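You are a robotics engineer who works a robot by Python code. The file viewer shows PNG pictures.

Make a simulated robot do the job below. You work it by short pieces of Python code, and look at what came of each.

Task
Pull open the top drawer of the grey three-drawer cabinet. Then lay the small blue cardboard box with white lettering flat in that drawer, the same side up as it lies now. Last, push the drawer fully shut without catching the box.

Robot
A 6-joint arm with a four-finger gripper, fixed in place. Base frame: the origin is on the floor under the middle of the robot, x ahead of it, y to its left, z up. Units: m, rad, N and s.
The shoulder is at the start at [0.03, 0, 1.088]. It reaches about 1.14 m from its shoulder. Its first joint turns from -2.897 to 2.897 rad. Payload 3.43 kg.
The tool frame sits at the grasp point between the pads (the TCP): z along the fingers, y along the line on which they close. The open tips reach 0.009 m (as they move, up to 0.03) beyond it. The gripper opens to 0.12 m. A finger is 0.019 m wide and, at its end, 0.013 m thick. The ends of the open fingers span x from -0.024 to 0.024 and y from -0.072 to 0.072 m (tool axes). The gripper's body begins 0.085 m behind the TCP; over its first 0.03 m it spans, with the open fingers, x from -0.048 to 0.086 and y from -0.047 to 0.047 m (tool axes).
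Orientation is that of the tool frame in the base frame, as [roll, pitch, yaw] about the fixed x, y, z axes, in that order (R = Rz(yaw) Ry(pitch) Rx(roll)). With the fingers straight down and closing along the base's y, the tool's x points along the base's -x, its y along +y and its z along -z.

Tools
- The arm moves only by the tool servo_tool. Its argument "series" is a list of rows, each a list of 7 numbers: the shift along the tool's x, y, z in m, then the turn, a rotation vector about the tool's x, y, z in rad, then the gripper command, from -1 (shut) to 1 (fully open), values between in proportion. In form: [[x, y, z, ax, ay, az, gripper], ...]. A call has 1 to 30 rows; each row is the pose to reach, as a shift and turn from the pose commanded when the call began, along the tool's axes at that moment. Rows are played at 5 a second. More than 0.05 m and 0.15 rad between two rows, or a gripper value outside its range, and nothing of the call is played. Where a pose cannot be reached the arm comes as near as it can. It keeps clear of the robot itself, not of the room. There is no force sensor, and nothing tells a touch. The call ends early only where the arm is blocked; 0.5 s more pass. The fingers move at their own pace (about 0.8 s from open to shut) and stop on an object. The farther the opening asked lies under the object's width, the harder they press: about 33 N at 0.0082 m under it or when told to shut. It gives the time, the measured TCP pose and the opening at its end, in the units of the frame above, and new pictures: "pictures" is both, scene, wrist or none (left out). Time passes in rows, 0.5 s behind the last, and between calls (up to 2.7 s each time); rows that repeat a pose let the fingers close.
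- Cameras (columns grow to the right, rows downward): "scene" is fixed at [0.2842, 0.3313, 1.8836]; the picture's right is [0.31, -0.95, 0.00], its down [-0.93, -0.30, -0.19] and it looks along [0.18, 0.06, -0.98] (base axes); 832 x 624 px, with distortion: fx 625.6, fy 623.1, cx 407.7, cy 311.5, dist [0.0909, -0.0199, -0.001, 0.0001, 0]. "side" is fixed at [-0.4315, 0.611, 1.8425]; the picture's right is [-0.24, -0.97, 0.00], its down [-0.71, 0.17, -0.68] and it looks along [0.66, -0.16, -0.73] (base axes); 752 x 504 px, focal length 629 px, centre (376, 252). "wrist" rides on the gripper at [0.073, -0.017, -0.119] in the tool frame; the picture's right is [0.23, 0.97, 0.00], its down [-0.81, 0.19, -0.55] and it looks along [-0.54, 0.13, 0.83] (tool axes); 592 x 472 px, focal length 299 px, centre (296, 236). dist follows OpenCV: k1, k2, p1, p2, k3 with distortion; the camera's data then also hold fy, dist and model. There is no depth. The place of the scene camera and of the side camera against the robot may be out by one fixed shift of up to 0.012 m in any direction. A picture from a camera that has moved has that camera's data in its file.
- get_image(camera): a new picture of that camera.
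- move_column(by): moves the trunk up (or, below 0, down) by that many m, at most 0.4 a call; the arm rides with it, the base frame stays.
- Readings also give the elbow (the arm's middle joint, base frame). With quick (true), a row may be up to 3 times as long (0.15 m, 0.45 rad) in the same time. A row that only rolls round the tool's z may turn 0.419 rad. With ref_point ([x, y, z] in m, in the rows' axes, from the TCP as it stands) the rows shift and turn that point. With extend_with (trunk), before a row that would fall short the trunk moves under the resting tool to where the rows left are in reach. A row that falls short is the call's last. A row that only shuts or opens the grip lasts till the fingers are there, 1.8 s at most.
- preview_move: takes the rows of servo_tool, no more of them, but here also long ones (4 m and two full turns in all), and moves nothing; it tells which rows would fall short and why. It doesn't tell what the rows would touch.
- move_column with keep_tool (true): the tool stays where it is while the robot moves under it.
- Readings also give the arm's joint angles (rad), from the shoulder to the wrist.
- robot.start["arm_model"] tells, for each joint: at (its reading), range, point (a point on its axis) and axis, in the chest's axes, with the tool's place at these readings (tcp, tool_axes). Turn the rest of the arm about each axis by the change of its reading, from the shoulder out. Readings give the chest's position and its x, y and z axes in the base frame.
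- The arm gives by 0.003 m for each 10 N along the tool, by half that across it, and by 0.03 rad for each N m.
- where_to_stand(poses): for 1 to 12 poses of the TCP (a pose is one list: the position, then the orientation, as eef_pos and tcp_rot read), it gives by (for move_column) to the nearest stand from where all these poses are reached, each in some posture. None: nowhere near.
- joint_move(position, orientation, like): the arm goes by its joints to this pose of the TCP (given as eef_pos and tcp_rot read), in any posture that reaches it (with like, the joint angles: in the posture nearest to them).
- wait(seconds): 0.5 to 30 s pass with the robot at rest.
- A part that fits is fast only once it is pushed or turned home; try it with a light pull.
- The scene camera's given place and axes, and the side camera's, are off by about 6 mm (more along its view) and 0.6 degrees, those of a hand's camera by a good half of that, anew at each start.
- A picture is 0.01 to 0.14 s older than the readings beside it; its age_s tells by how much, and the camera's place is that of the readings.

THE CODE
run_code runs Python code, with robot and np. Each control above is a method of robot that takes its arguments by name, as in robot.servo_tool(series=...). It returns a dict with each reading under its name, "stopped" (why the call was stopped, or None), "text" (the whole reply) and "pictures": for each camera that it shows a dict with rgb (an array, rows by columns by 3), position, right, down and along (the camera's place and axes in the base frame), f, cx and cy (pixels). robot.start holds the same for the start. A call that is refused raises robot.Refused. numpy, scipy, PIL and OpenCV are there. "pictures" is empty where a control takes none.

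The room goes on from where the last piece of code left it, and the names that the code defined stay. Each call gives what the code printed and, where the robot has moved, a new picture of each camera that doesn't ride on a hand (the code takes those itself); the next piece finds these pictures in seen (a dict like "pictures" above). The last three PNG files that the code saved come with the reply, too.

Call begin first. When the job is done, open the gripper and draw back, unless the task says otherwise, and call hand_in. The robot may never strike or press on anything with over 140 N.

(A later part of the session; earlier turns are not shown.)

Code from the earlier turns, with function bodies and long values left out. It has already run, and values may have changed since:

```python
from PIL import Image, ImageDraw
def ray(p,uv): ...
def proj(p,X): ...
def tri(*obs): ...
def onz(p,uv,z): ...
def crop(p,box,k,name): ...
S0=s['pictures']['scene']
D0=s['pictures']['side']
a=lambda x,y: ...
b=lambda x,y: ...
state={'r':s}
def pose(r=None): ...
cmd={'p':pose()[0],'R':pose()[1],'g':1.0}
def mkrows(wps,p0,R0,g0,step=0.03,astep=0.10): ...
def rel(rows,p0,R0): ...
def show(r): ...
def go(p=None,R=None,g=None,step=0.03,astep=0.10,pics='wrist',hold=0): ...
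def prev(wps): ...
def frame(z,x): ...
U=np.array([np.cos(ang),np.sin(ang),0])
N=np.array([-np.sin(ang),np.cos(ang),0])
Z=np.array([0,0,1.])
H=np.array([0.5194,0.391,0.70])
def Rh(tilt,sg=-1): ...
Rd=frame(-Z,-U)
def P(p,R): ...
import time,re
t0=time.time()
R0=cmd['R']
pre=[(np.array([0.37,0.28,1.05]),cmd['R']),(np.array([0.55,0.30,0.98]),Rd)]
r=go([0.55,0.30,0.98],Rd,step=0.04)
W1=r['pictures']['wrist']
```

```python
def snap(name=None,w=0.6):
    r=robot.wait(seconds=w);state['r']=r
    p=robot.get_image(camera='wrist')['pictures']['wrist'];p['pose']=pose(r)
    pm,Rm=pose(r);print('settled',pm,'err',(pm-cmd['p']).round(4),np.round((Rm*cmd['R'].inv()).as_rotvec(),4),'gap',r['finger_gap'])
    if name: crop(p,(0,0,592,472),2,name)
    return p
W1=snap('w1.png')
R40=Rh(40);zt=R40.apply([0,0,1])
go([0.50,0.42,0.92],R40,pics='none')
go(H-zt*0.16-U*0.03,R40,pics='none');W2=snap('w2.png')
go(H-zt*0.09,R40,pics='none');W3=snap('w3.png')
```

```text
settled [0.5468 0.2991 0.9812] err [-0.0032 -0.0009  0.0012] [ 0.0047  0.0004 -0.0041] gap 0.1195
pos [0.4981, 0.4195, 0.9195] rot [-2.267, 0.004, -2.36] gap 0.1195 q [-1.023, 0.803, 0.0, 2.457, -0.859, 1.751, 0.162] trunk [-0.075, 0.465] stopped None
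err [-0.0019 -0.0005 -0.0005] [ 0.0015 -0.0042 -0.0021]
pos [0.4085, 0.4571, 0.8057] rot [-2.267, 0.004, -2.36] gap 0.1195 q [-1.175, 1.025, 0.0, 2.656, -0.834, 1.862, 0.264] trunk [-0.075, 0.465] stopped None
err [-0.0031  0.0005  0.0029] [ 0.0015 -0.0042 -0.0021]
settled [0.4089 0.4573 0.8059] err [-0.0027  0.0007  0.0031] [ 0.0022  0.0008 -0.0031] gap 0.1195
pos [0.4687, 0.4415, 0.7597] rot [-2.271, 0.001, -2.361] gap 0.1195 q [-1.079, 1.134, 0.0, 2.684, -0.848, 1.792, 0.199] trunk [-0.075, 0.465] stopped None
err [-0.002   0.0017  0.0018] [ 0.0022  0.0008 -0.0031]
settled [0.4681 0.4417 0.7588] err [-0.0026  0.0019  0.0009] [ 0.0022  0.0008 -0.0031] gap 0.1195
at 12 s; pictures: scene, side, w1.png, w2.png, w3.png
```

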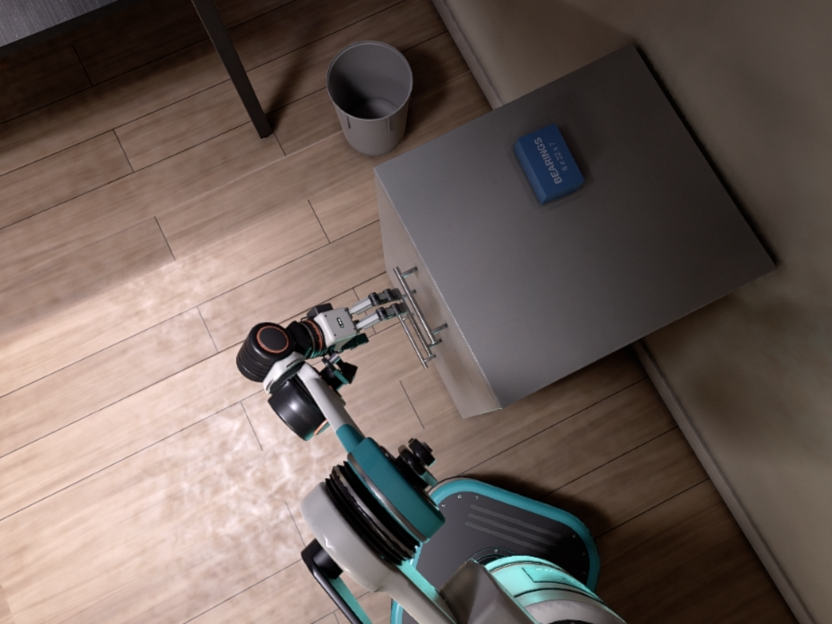

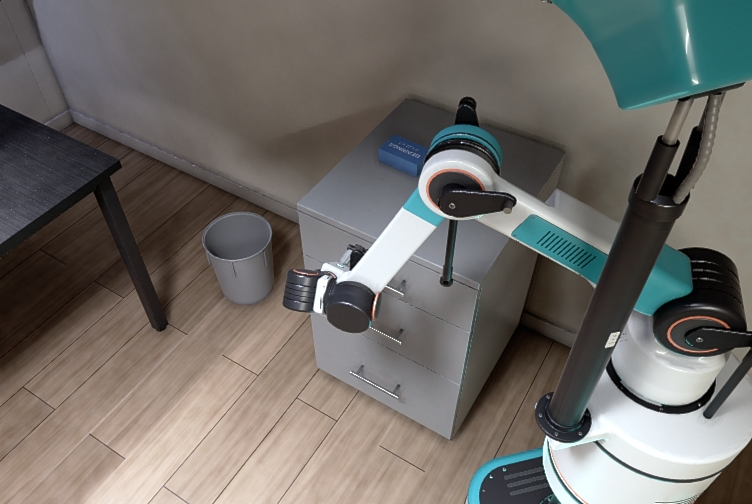

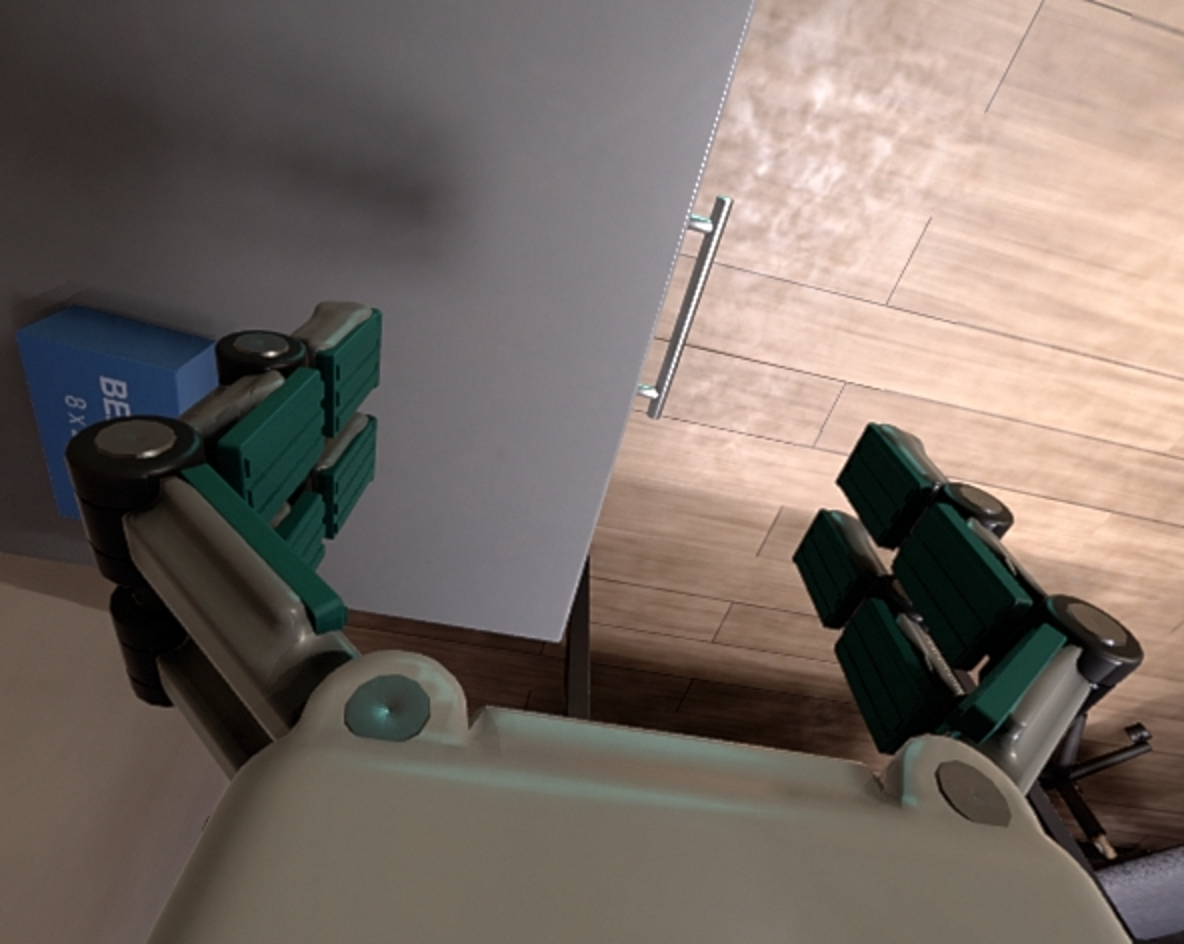

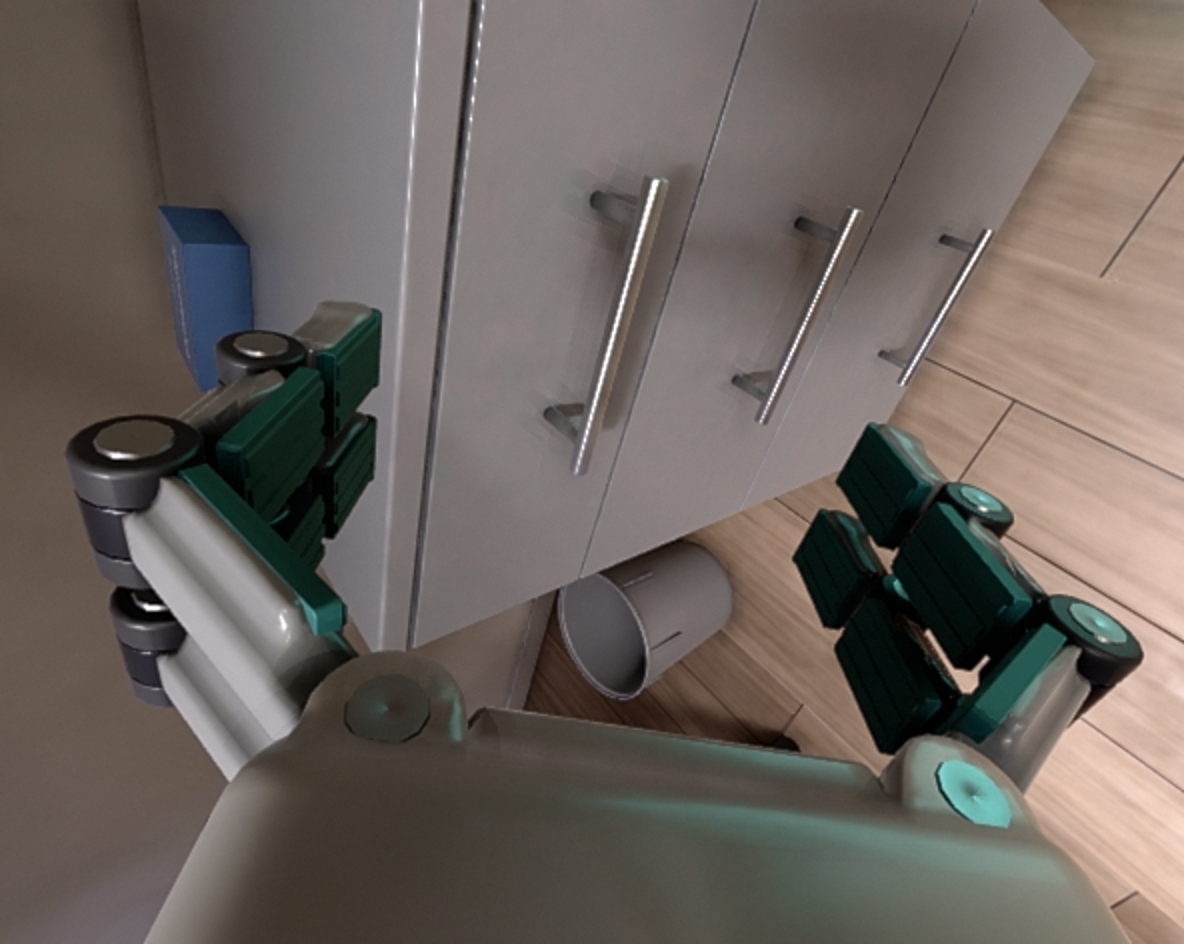

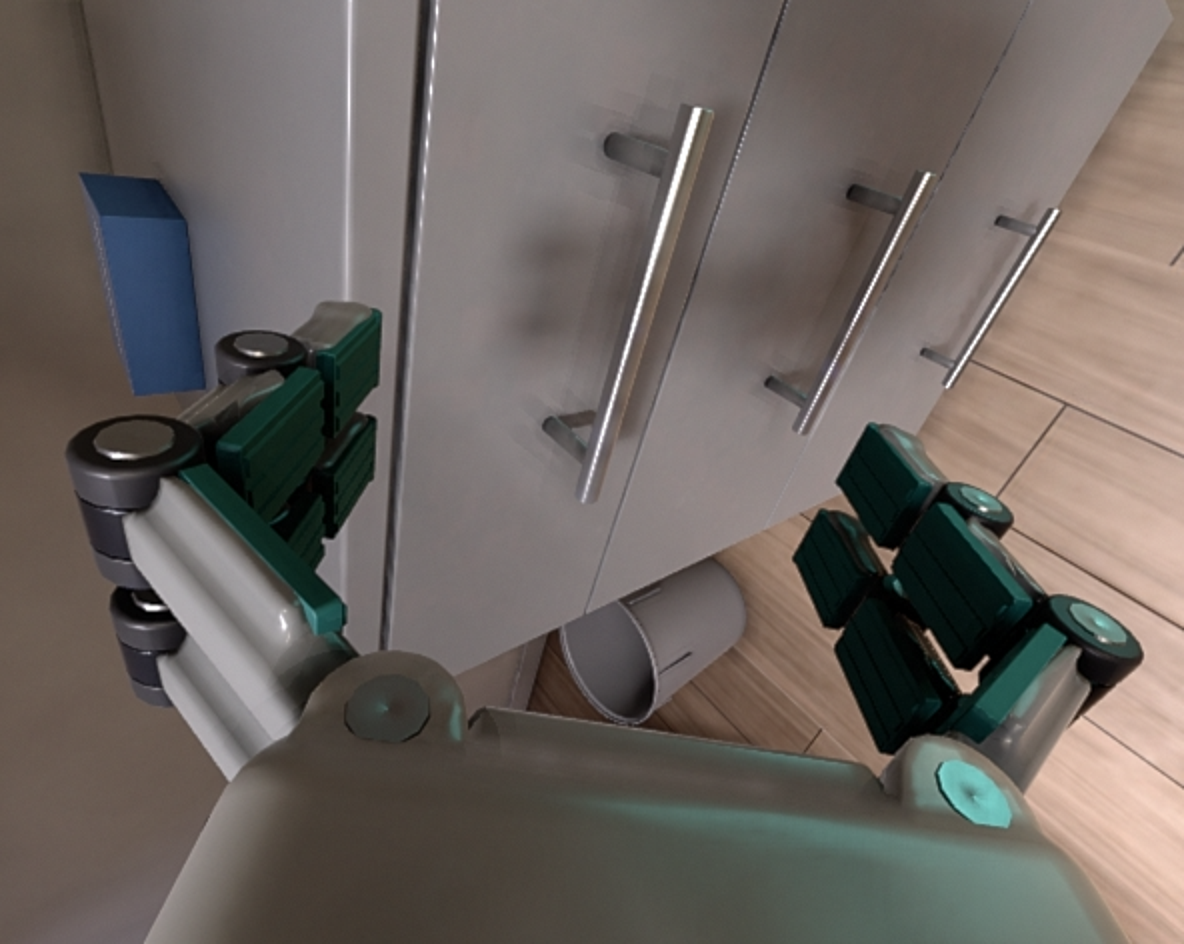

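```python
h=lambda x,y:((x+.5)/2-.5,(y+.5)/2-.5)
hn=tri((W1,h(724,200)),(W2,h(656,180)),(W3,h(697,108)));hf=tri((W1,h(654,415)),(W2,h(579,471)),(W3,h(587,498)))
print(hn,hf)
pn=tri((W2,h(597,201)),(W3,h(613,146)));pf=tri((W2,h(550,414)),(W3,h(550,425)))
print(pn,pf)
O=np.array([0.5475,0.3624,0])
def cab(X): X=np.array(X)-O;return np.array([X@U,X@N,X[2]]).round(4)
def base(u,n,z): return O+u*U+n*N+z*Z
for X in (hn,hf,pn,pf): print(cab(X[0]))
print('box corner near front top',tri((W1,h(177,370)),(W2,h(183,243)),(W3,h(101,215))))
print('box corner near back top',tri((W1,h(18,331)),(W2,h(160,207)),(W3,h(80,174))))
print('box corner near back bottom',tri((W1,h(72,307)),(W2,h(219,210)),(W3,h(158,179))))
print('far corner',tri((W1,h(560,640)),(S0,a(102,503)),(D0,b(82,403))))
def onplane(p,uv,X0,n):
    o,v=ray(p,uv);return o+v*((X0-o)@n)/(v@n)
for W,pts in ((W3,[(352,50),(345,300),(430,20),(385,630),(780,20),(590,610)]),(W2,[(420,20),(398,400),(478,20),(411,640),(755,10),(581,577),(1093,62)])):
    for uv in pts: print(uv,cab(onplane(W,h(*uv),O,N)))
for uv in [(753,0),(560,640),(660,310)]: print(cab(onz(W1,h(*uv),0.80)))
```

```text
(array([0.4688, 0.3391, 0.6749]), [0.0018, 0.0012, 0.0007]) (array([0.5848, 0.4542, 0.6744]), [0.0027, 0.0012, 0.0016])
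(array([0.511 , 0.3235, 0.6697]), [0.0003, 0.0003]) (array([0.6114, 0.4115, 0.6623]), [0.0002, 0.0002])
[-0.0722  0.039   0.6749]
[0.0912 0.0387 0.6744]
[-0.0533 -0.0018  0.6697]
[ 0.0799 -0.0103  0.6623]
box corner near front top (array([0.7558, 0.2277, 0.8132]), [0.0031, 0.0017, 0.0019])
box corner near back top (array([0.8062, 0.1729, 0.8124]), [0.0023, 0.0012, 0.0013])
box corner near back bottom (array([0.8078, 0.1719, 0.7725]), [0.0033, 0.0015, 0.0024])
far corner (array([0.7253, 0.535 , 0.7914]), [0.0052, 0.0076, 0.0056])
(352, 50) [-0.0645  0.      0.7716]
(345, 300) [0.0048 0.     0.7732]
(430, 20) [-0.0759 -0.      0.7498]
(385, 630) [0.1789 0.     0.7522]
(780, 20) [-0.1101 -0.      0.5943]
(590, 610) [ 0.2474 -0.      0.5921]
(420, 20) [-0.1074  0.      0.7738]
(398, 400) [ 0.0469 -0.      0.7735]
(478, 20) [-0.1125 -0.      0.7507]
(411, 640) [ 0.2385 -0.      0.7534]
(755, 10) [-0.1512  0.      0.5941]
(581, 577) [ 0.2487 -0.      0.5958]
(1093, 62) [-0.2322  0.      0.05  ]
[-0.1562 -0.0051  0.8   ]
[ 0.2301 -0.0049  0.8   ]
[-0.0274 -0.0048  0.8   ]
at 12 s; pictures: none, as the robot has not moved
```

```python
for uv in [(753,0),(560,640),(660,310)]: print(cab(onz(W1,h(*uv),0.773)))
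def toolpts(p,pts):
    pm,Rm=p['pose'];return proj(p,[pm+Rm.apply(q) for q in pts])
def overlay(p,name,tp=[],wp=[],k=2,box=None):
    box=box or (0,0,p['rgb'].shape[1],p['rgb'].shape[0])
    im=Image.fromarray(p['rgb']).crop(box);im=im.resize((im.width*k,im.height*k),Image.BICUBIC);d=ImageDraw.Draw(im)
    for pts,col in ((toolpts(p,tp) if len(tp) else [],'red'),(proj(p,wp) if len(wp) else [],'yellow')):
        for u,v in pts:
            x,y=(u-box[0]+.5)*k-.5,(v-box[1]+.5)*k-.5;d.ellipse((x-2,y-2,x+2,y+2),fill=col)
    im.save(name)
def padgrid(w): return [(x,y,z) for x in (0.024,-0.024) for y in (-w/2,w/2) for z in (-0.02,-0.01,0,0.01,0.02,0.03)]
overlay(W3,'a.png',padgrid(0.12))
go(g=-0.33,hold=3,pics='none');W4=snap();overlay(W4,'b.png',padgrid(state['r']['finger_gap']),k=4,box=(170,100,450,350))
go(g=-0.8,hold=3,pics='none');W5=snap();overlay(W5,'c.png',padgrid(state['r']['finger_gap']),k=4,box=(170,100,450,350))
```

```text
[-0.1597  0.      0.773 ]
[2.612e-01 3.000e-04 7.730e-01]
[-1.94e-02  4.00e-04  7.73e-01]
pos [0.4681, 0.4415, 0.7587] rot [-2.27, -0.002, -2.359] gap 0.0401 q [-1.079, 1.136, 0.0, 2.684, -0.848, 1.794, 0.195] trunk [-0.075, 0.465] stopped None
err [-0.0026  0.0017  0.0008] [-0.0007  0.0022 -0.0011]
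settled [0.4681 0.4415 0.7587] err [-0.0026  0.0017  0.0008] [-0.0007  0.0022 -0.0011] gap 0.0401
pos [0.4679, 0.4419, 0.759] rot [-2.265, 0.005, -2.359] gap 0.012 q [-1.08, 1.136, 0.0, 2.686, -0.852, 1.792, 0.201] trunk [-0.075, 0.465] stopped None
err [-0.0028  0.0021  0.0011] [ 0.0007 -0.0063 -0.0011]
settled [0.4679 0.4419 0.759 ] err [-0.0028  0.0021  0.0011] [ 0.0007 -0.0063 -0.0011] gap 0.012
at 16 s; pictures: scene, side, a.png, b.png, c.png
```

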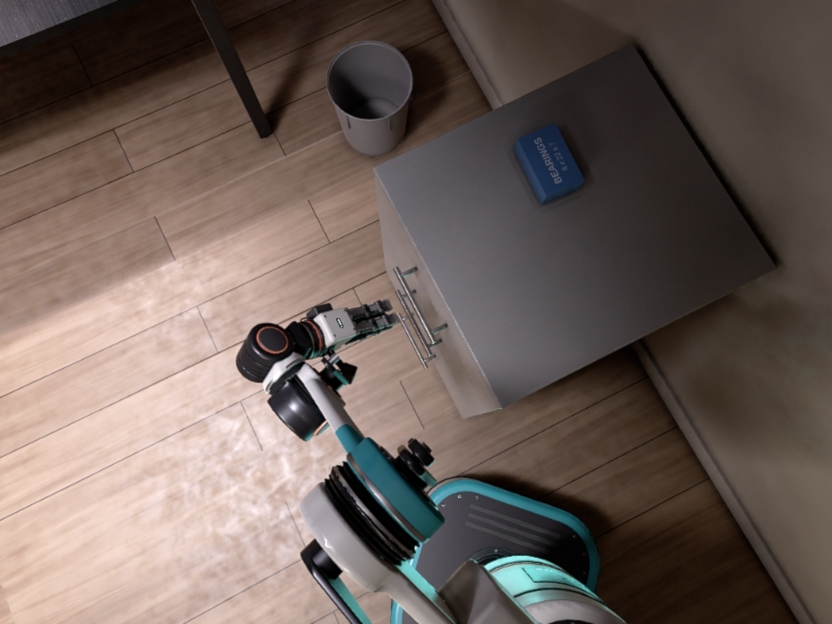

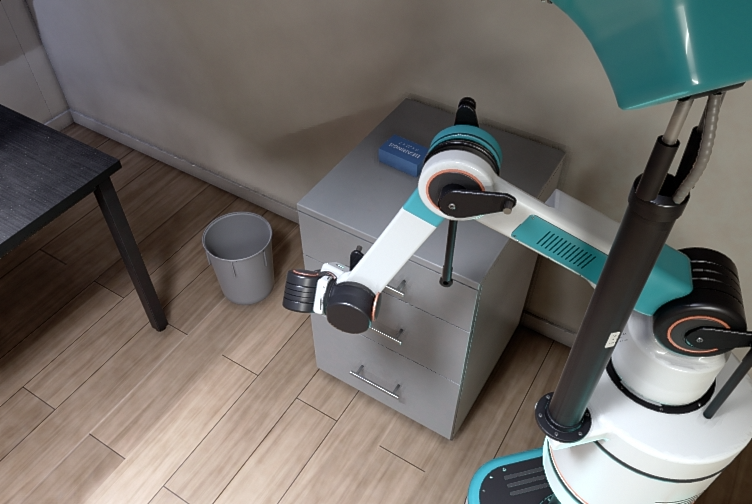

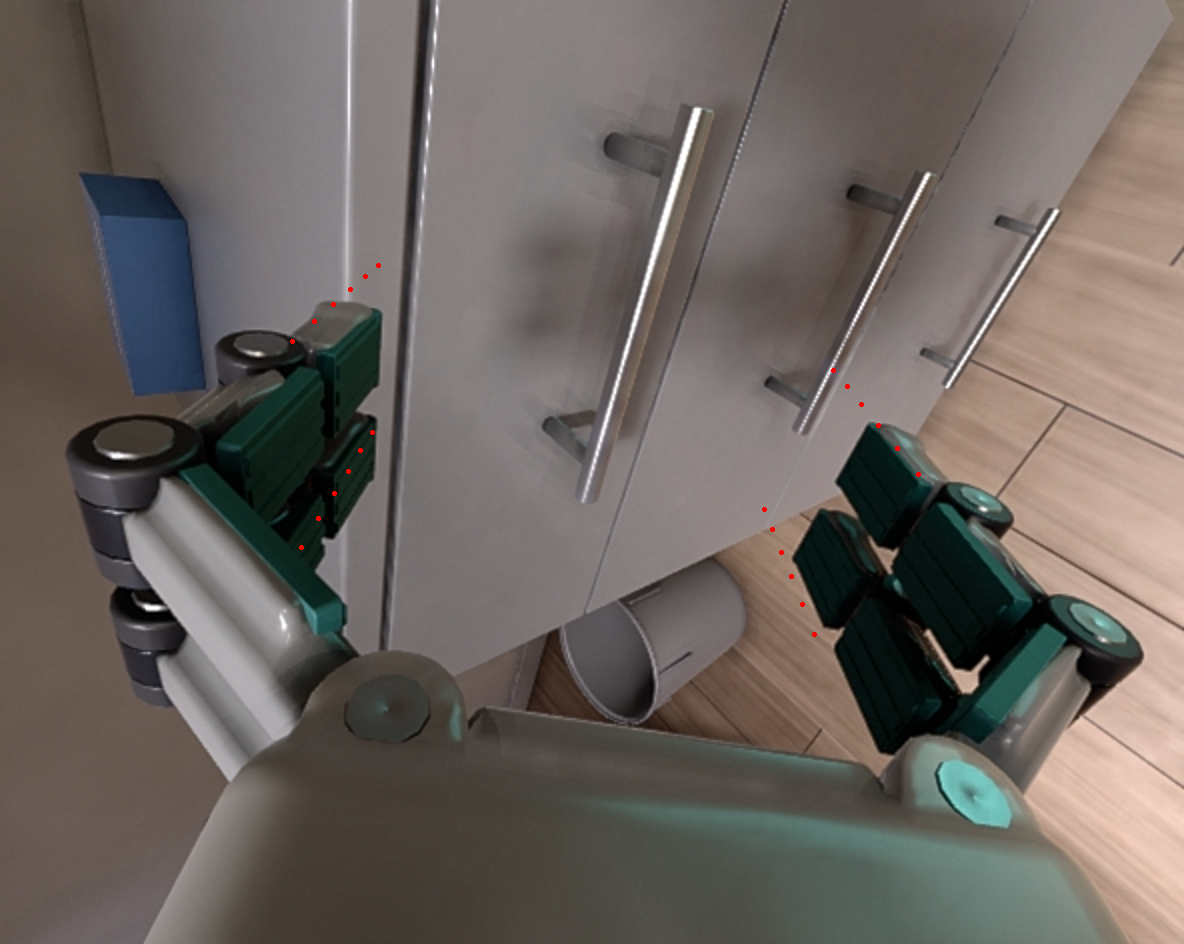

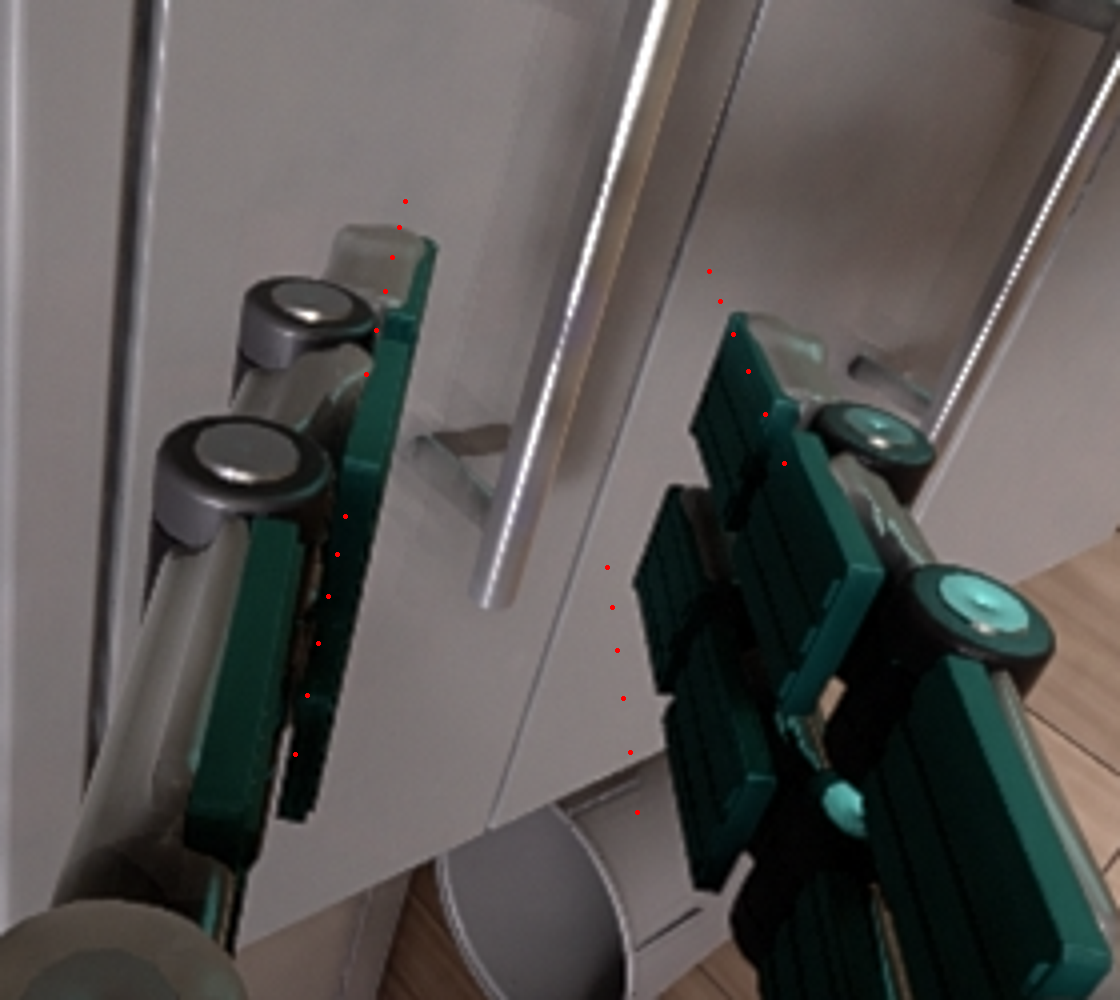

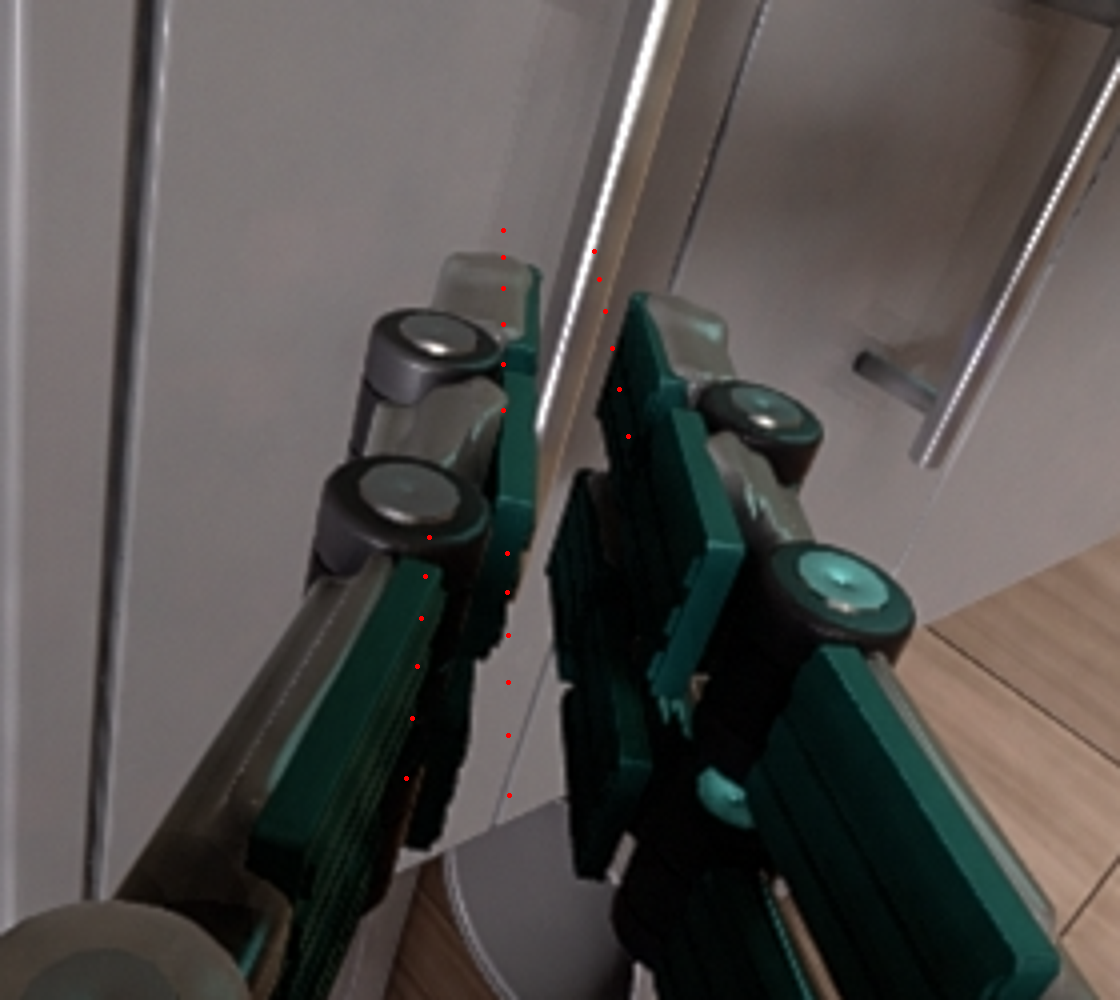

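```python
def toolray(p,uv):
    pm,Rm=p['pose'];o,v=ray(p,uv);return Rm.inv().apply(o-pm),Rm.inv().apply(v)
def pair(p,uv1,uv2,w):
    o,v1=toolray(p,uv1);_,v2=toolray(p,uv2)
    t=np.linalg.lstsq(np.stack([-v1,v2],1),np.array([0,w,0]),rcond=None)[0]
    return (o+t[0]*v1).round(4),(o+t[1]*v2).round(4)
q=lambda x,y:(170+(x+.5)/4-.5,100+(y+.5)/4-.5)
print(toolray(W3,(296,236)))
print('open tip near',pair(W3,h(381,312),h(872,424),0.1195))
print('open tip far',pair(W3,h(375,480),h(793,557),0.1195))
print('open pad base near',pair(W3,h(333,358),h(920,490),0.1195))
print('0.04 tip near',pair(W4,q(438,245),q(731,315),0.0401))
print('0.012 tip near',pair(W5,q(541,272),q(631,296),0.012))
```

```text
(array([ 0.07347519, -0.01833597, -0.11864518]), array([-0.53951685,  0.1278932 ,  0.83220484]))
open tip near (array([ 0.02  , -0.0539,  0.0114]), array([0.0193, 0.0656, 0.0111]))
open tip far (array([-0.0272, -0.0539,  0.0126]), array([-0.0271,  0.0656,  0.0127]))
open pad base near (array([ 0.0205, -0.0546, -0.016 ]), array([ 0.0189,  0.0649, -0.0168]))
0.04 tip near (array([ 0.0188, -0.0149,  0.0317]), array([0.0184, 0.0252, 0.0316]))
0.012 tip near (array([ 0.021 , -0.0004,  0.0265]), array([0.0206, 0.0116, 0.0263]))
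at 16 s; pictures: none, as the robot has not moved
```

```python
DC=np.array([0.0035,-0.0052,-0.0025])
def fix(p):
    if not p.get('fixed'):
        p['position']=np.array(p['position'])+p['pose'][1].apply(DC);p['fixed']=True
    return p
for W in (W1,W2,W3,W4,W5): fix(W)
_snap=snap
def snap(name=None,w=0.6): return fix(_snap(name,w))
hn=tri((W1,h(724,200)),(W2,h(656,180)),(W3,h(697,108)));hf=tri((W1,h(654,415)),(W2,h(579,471)),(W3,h(587,498)))
print(hn,hf,cab(hn[0]),cab(hf[0]))
for X in [tri((W1,h(177,370)),(W2,h(183,243)),(W3,h(101,215))),tri((W1,h(18,331)),(W2,h(160,207)),(W3,h(80,174))),tri((W1,h(72,307)),(W2,h(219,210)),(W3,h(158,179)))]: print(X,cab(X[0]))
for uv in [(753,0),(560,640),(660,310)]: print(cab(onz(W1,h(*uv),0.775)))
for W,pts in ((W3,[(352,50),(345,300),(430,20),(385,630),(780,20),(590,610),(613,146),(550,425)]),(W2,[(420,20),(398,400),(478,20),(411,640),(755,10),(581,577),(1093,62),(597,201),(550,414)])):
    for uv in pts: print(uv,cab(onplane(W,h(*uv),O-0.005*N,N)))
```

```text
(array([0.4699, 0.3333, 0.6766]), [0.0017, 0.0009, 0.0009]) (array([0.5868, 0.45  , 0.6766]), [0.0009, 0.0004, 0.0006]) [-0.0755  0.0342  0.6766] [0.0897 0.0343 0.6766]
(array([0.7559, 0.2227, 0.8183]), [0.0017, 0.0011, 0.0013]) [ 0.049  -0.2461  0.8183]
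(array([0.8057, 0.1682, 0.8176]), [0.001, 0.0006, 0.0007]) [ 0.0458 -0.3198  0.8176]
(array([0.8076, 0.167 , 0.7776]), [0.0021, 0.0011, 0.0019]) [ 0.0463 -0.322   0.7776]
[-0.1632 -0.0051  0.775 ]
[ 0.2582 -0.0048  0.775 ]
[-0.0228 -0.0047  0.775 ]
(352, 50) [-0.0679 -0.005   0.7758]
(345, 300) [ 0.0027 -0.005   0.7774]
(430, 20) [-0.0795 -0.005   0.7536]
(385, 630) [ 0.1801 -0.005   0.756 ]
(780, 20) [-0.1143 -0.005   0.5951]
(590, 610) [ 0.2499 -0.005   0.5929]
(613, 146) [-0.0566 -0.005   0.6732]
(550, 425) [ 0.0713 -0.005   0.6738]
(420, 20) [-0.1109 -0.005   0.7776]
(398, 400) [ 0.0456 -0.005   0.7773]
(478, 20) [-0.1161 -0.005   0.7542]
(411, 640) [ 0.24   -0.005   0.7569]
(755, 10) [-0.1554 -0.005   0.5952]
(581, 577) [ 0.2504 -0.005   0.5969]
(1093, 62) [-0.2375 -0.005   0.0432]
(597, 201) [-0.0566 -0.005   0.6742]
(550, 414) [ 0.0715 -0.005   0.6744]
at 16 s; pictures: none, as the robot has not moved
```

```python
H=base(0.007,0.0342,0.676)
def settle(target,tol=0.0012,n=2):
    for i in range(n):
        r=robot.wait(seconds=0.5);state['r']=r
        e=np.array(target)-pose(r)[0]
        if np.linalg.norm(e)<tol: break
        go(cmd['p']+e,pics='none')
G=H-zt*0.012
go(G-zt*0.035+np.array([0.0027,-0.002,-0.001]),R40,g=-0.47,step=0.015,pics='none')
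settle(G-zt*0.035)
W6=snap()
pm,Rm=W6['pose'];print('bar in tool',Rm.inv().apply(H-pm))
overlay(W6,'a.png',padgrid(state['r']['finger_gap']),[base(u,0.0342,0.676) for u in np.linspace(-0.0755,0.0897,12)])
```

```text
pos [0.5051, 0.4142, 0.7057] rot [-2.265, 0.004, -2.359] gap 0.0319 q [-1.009, 1.248, 0.0, 2.749, -0.862, 1.74, 0.152] trunk [-0.075, 0.465] stopped None
err [-0.0005 -0.0009  0.0005] [ 0.     -0.0056 -0.0011]
pos [0.5043, 0.4175, 0.7068] rot [-2.265, 0.004, -2.359] gap 0.0319 q [-1.016, 1.248, 0.0, 2.745, -0.86, 1.744, 0.157] trunk [-0.075, 0.465] stopped None
err [ 0.001  -0.0003  0.001 ] [ 0.     -0.0056 -0.0011]
pos [0.5015, 0.4167, 0.7075] rot [-2.265, 0.004, -2.359] gap 0.0319 q [-1.018, 1.244, 0.0, 2.749, -0.86, 1.745, 0.157] trunk [-0.075, 0.465] stopped None
err [-0.0005 -0.0008  0.0023] [ 0.     -0.0056 -0.0011]
settled [0.5017 0.4168 0.7075] err [-0.0003 -0.0007  0.0023] [ 0.     -0.0056 -0.0011] gap 0.0319
bar in tool [-0.00095541  0.00075783  0.04833215]
at 20 s; pictures: scene, side, a.png
```

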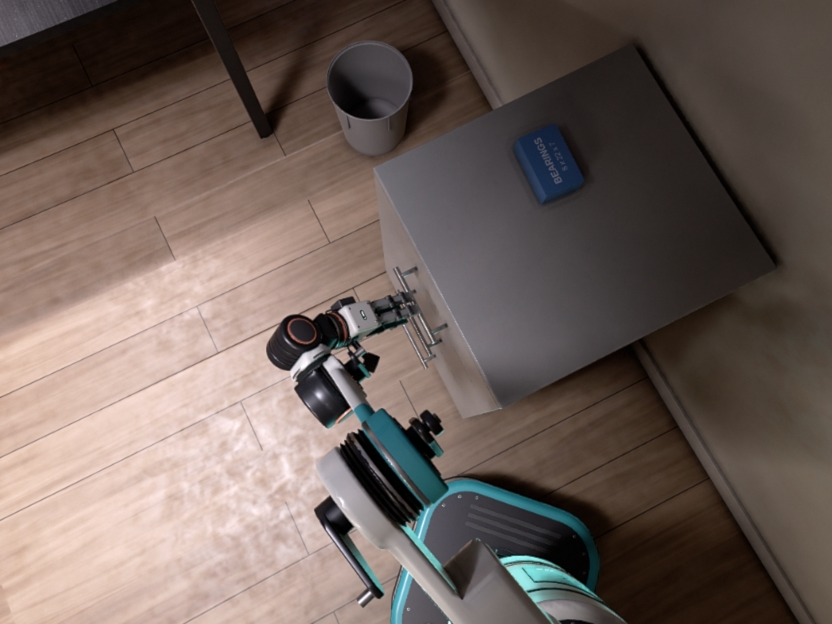

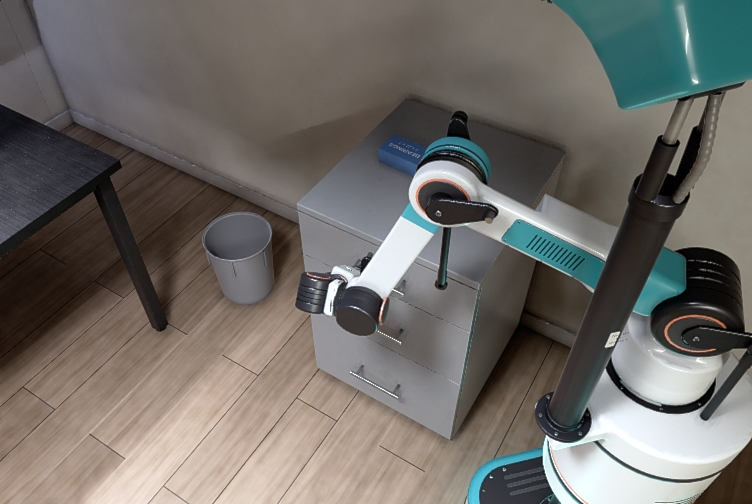

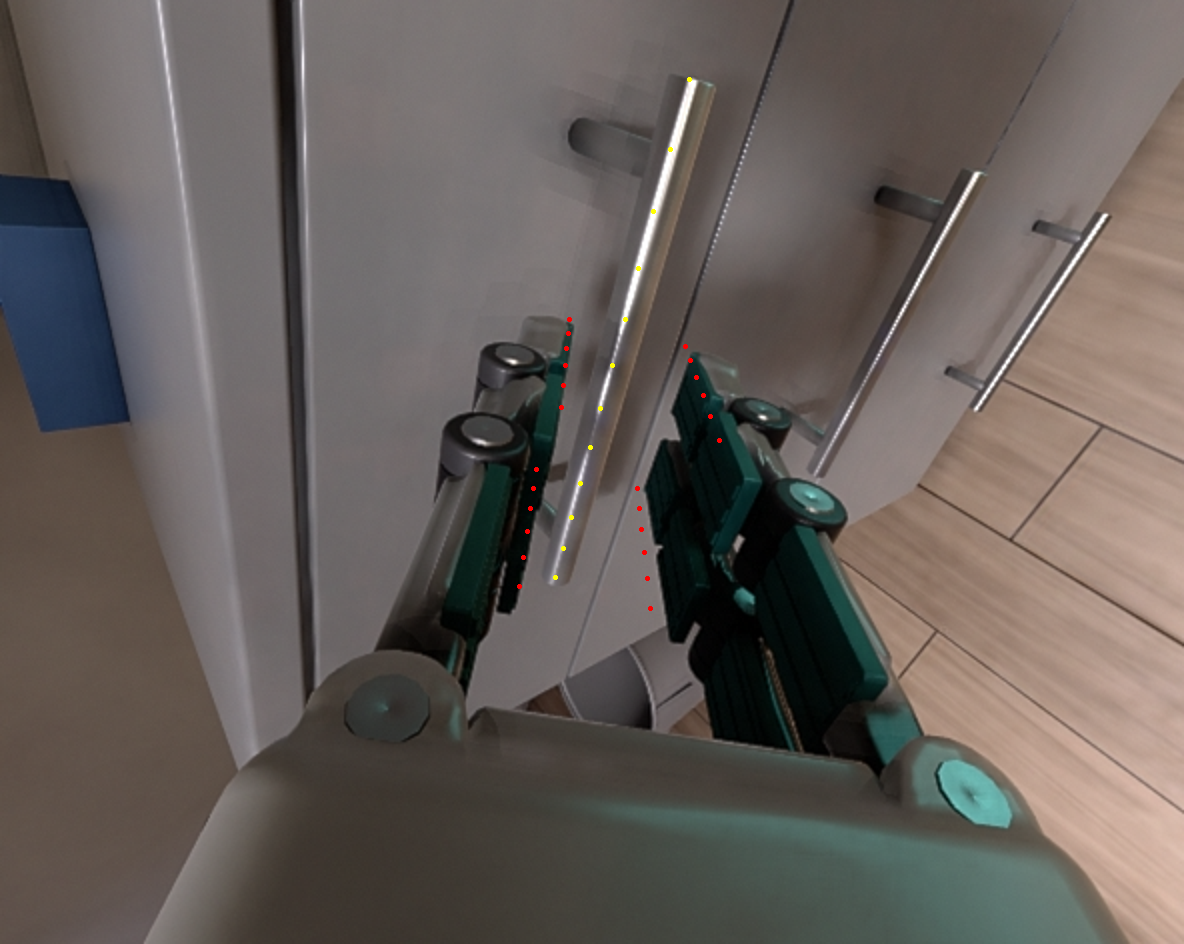

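```python
go(cmd['p']+zt*0.036,step=0.008,pics='none')
W7=snap()
pm,Rm=W7['pose'];print('bar in tool',Rm.inv().apply(H-pm))
overlay(W7,'a.png',padgrid(state['r']['finger_gap']),[base(u,0.0342,0.676) for u in np.linspace(-0.0755,0.0897,12)])
```

```text
pos [0.5203, 0.3986, 0.6834] rot [-2.265, 0.004, -2.359] gap 0.0319 q [-0.976, 1.295, 0.0, 2.777, -0.866, 1.714, 0.131] trunk [-0.075, 0.465] stopped None
err [-0.0012  0.0006  0.0013] [ 0.     -0.0056 -0.0011]
settled [0.5214 0.3968 0.6826] err [-0.0001 -0.0012  0.0005] [ 0.     -0.0056 -0.0011] gap 0.0319
bar in tool [-0.00118838 -0.00041871  0.01082666]
at 22 s; pictures: scene, side, a.png
```

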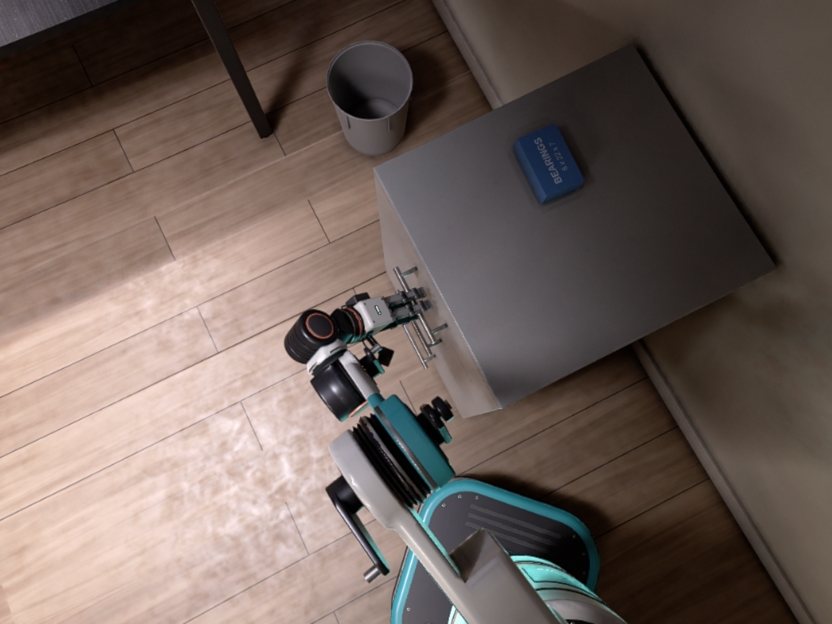

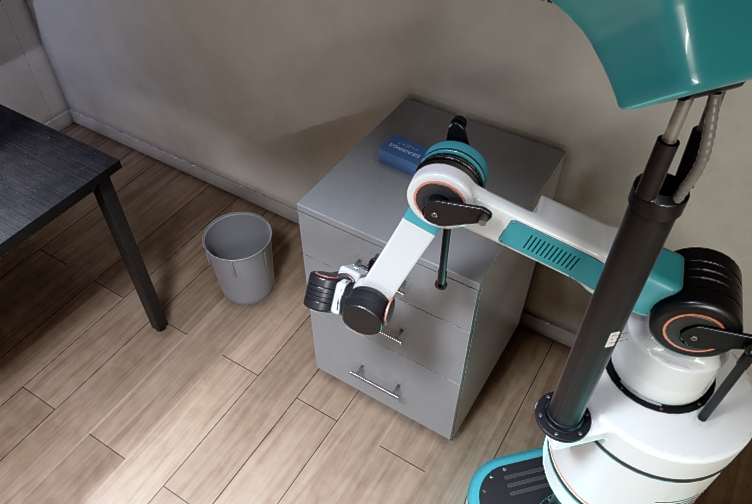

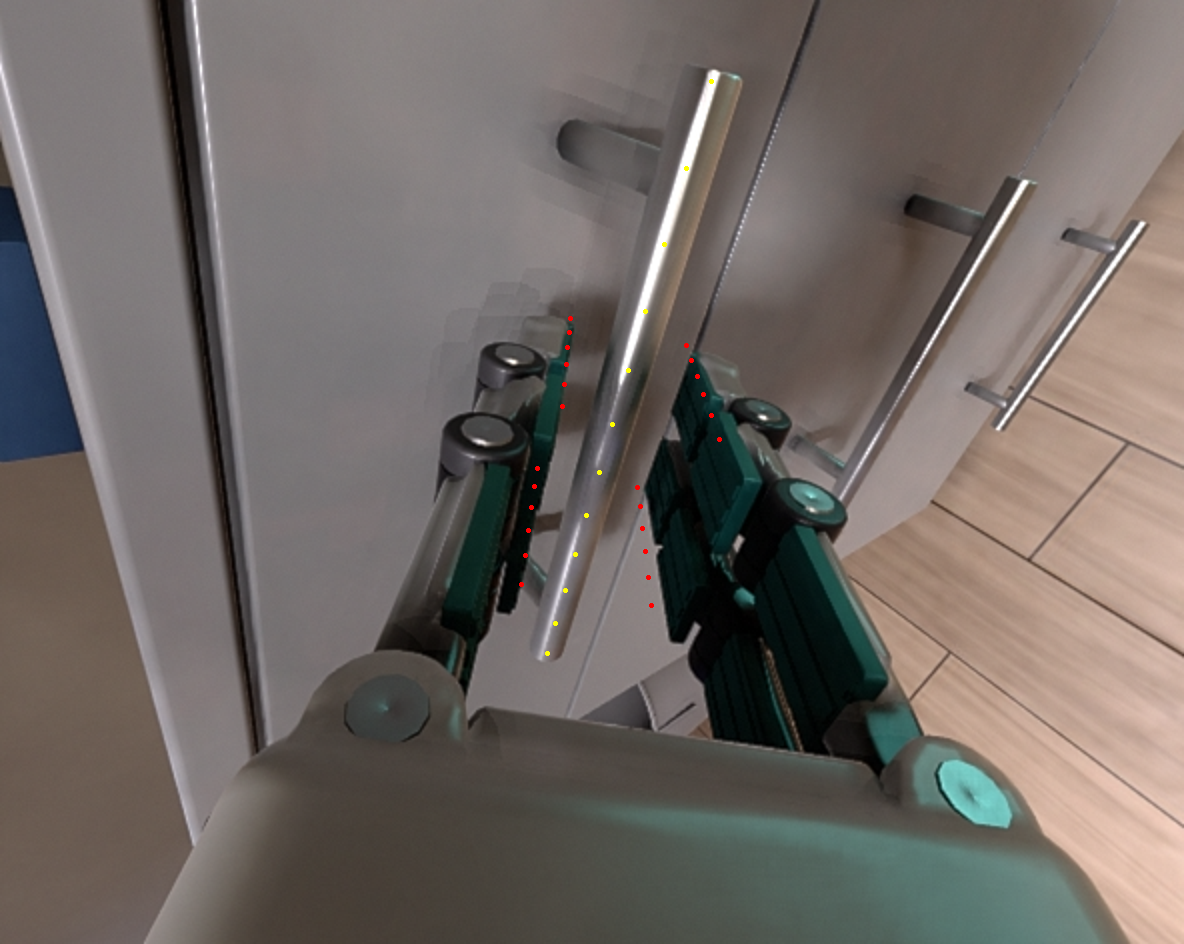

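```python
go(g=-1,hold=3,pics='none')
W8=snap('a.png');P0=cmd['p'].copy();M0=W8['pose'][0].copy()
prev([(P0+N*d,R40) for d in (0.05,0.1,0.15,0.2,0.25,0.28,0.3)])
go(P0+N*0.03,step=0.005,pics='none')
W9=snap('b.png');print(cab(W9['pose'][0])-cab(M0))
```

```text
pos [0.5225, 0.3974, 0.6842] rot [-2.267, 0.001, -2.357] gap 0.0118 q [-0.974, 1.295, 0.0, 2.777, -0.867, 1.716, 0.126] trunk [-0.075, 0.465] stopped None
err [ 0.001  -0.0006  0.0021] [-0.0007 -0.0021  0.0009]
settled [0.5225 0.3974 0.6842] err [ 0.001  -0.0006  0.0021] [-0.0007 -0.0021  0.0009] gap 0.0118
every row is in reach
pos [0.5005, 0.4186, 0.6837] rot [-2.265, 0.001, -2.357] gap 0.0118 q [-1.019, 1.302, 0.0, 2.761, -0.864, 1.749, 0.155] trunk [-0.075, 0.465] stopped None
err [ 0.0002 -0.0006  0.0016] [-0.0021 -0.0035  0.0009]
settled [0.5005 0.4186 0.6837] err [ 0.0002 -0.0006  0.0016] [-0.0021 -0.0035  0.0009] gap 0.0118
[-0.0006  0.0306 -0.0005]
at 26 s; pictures: scene, side, a.png, b.png
```

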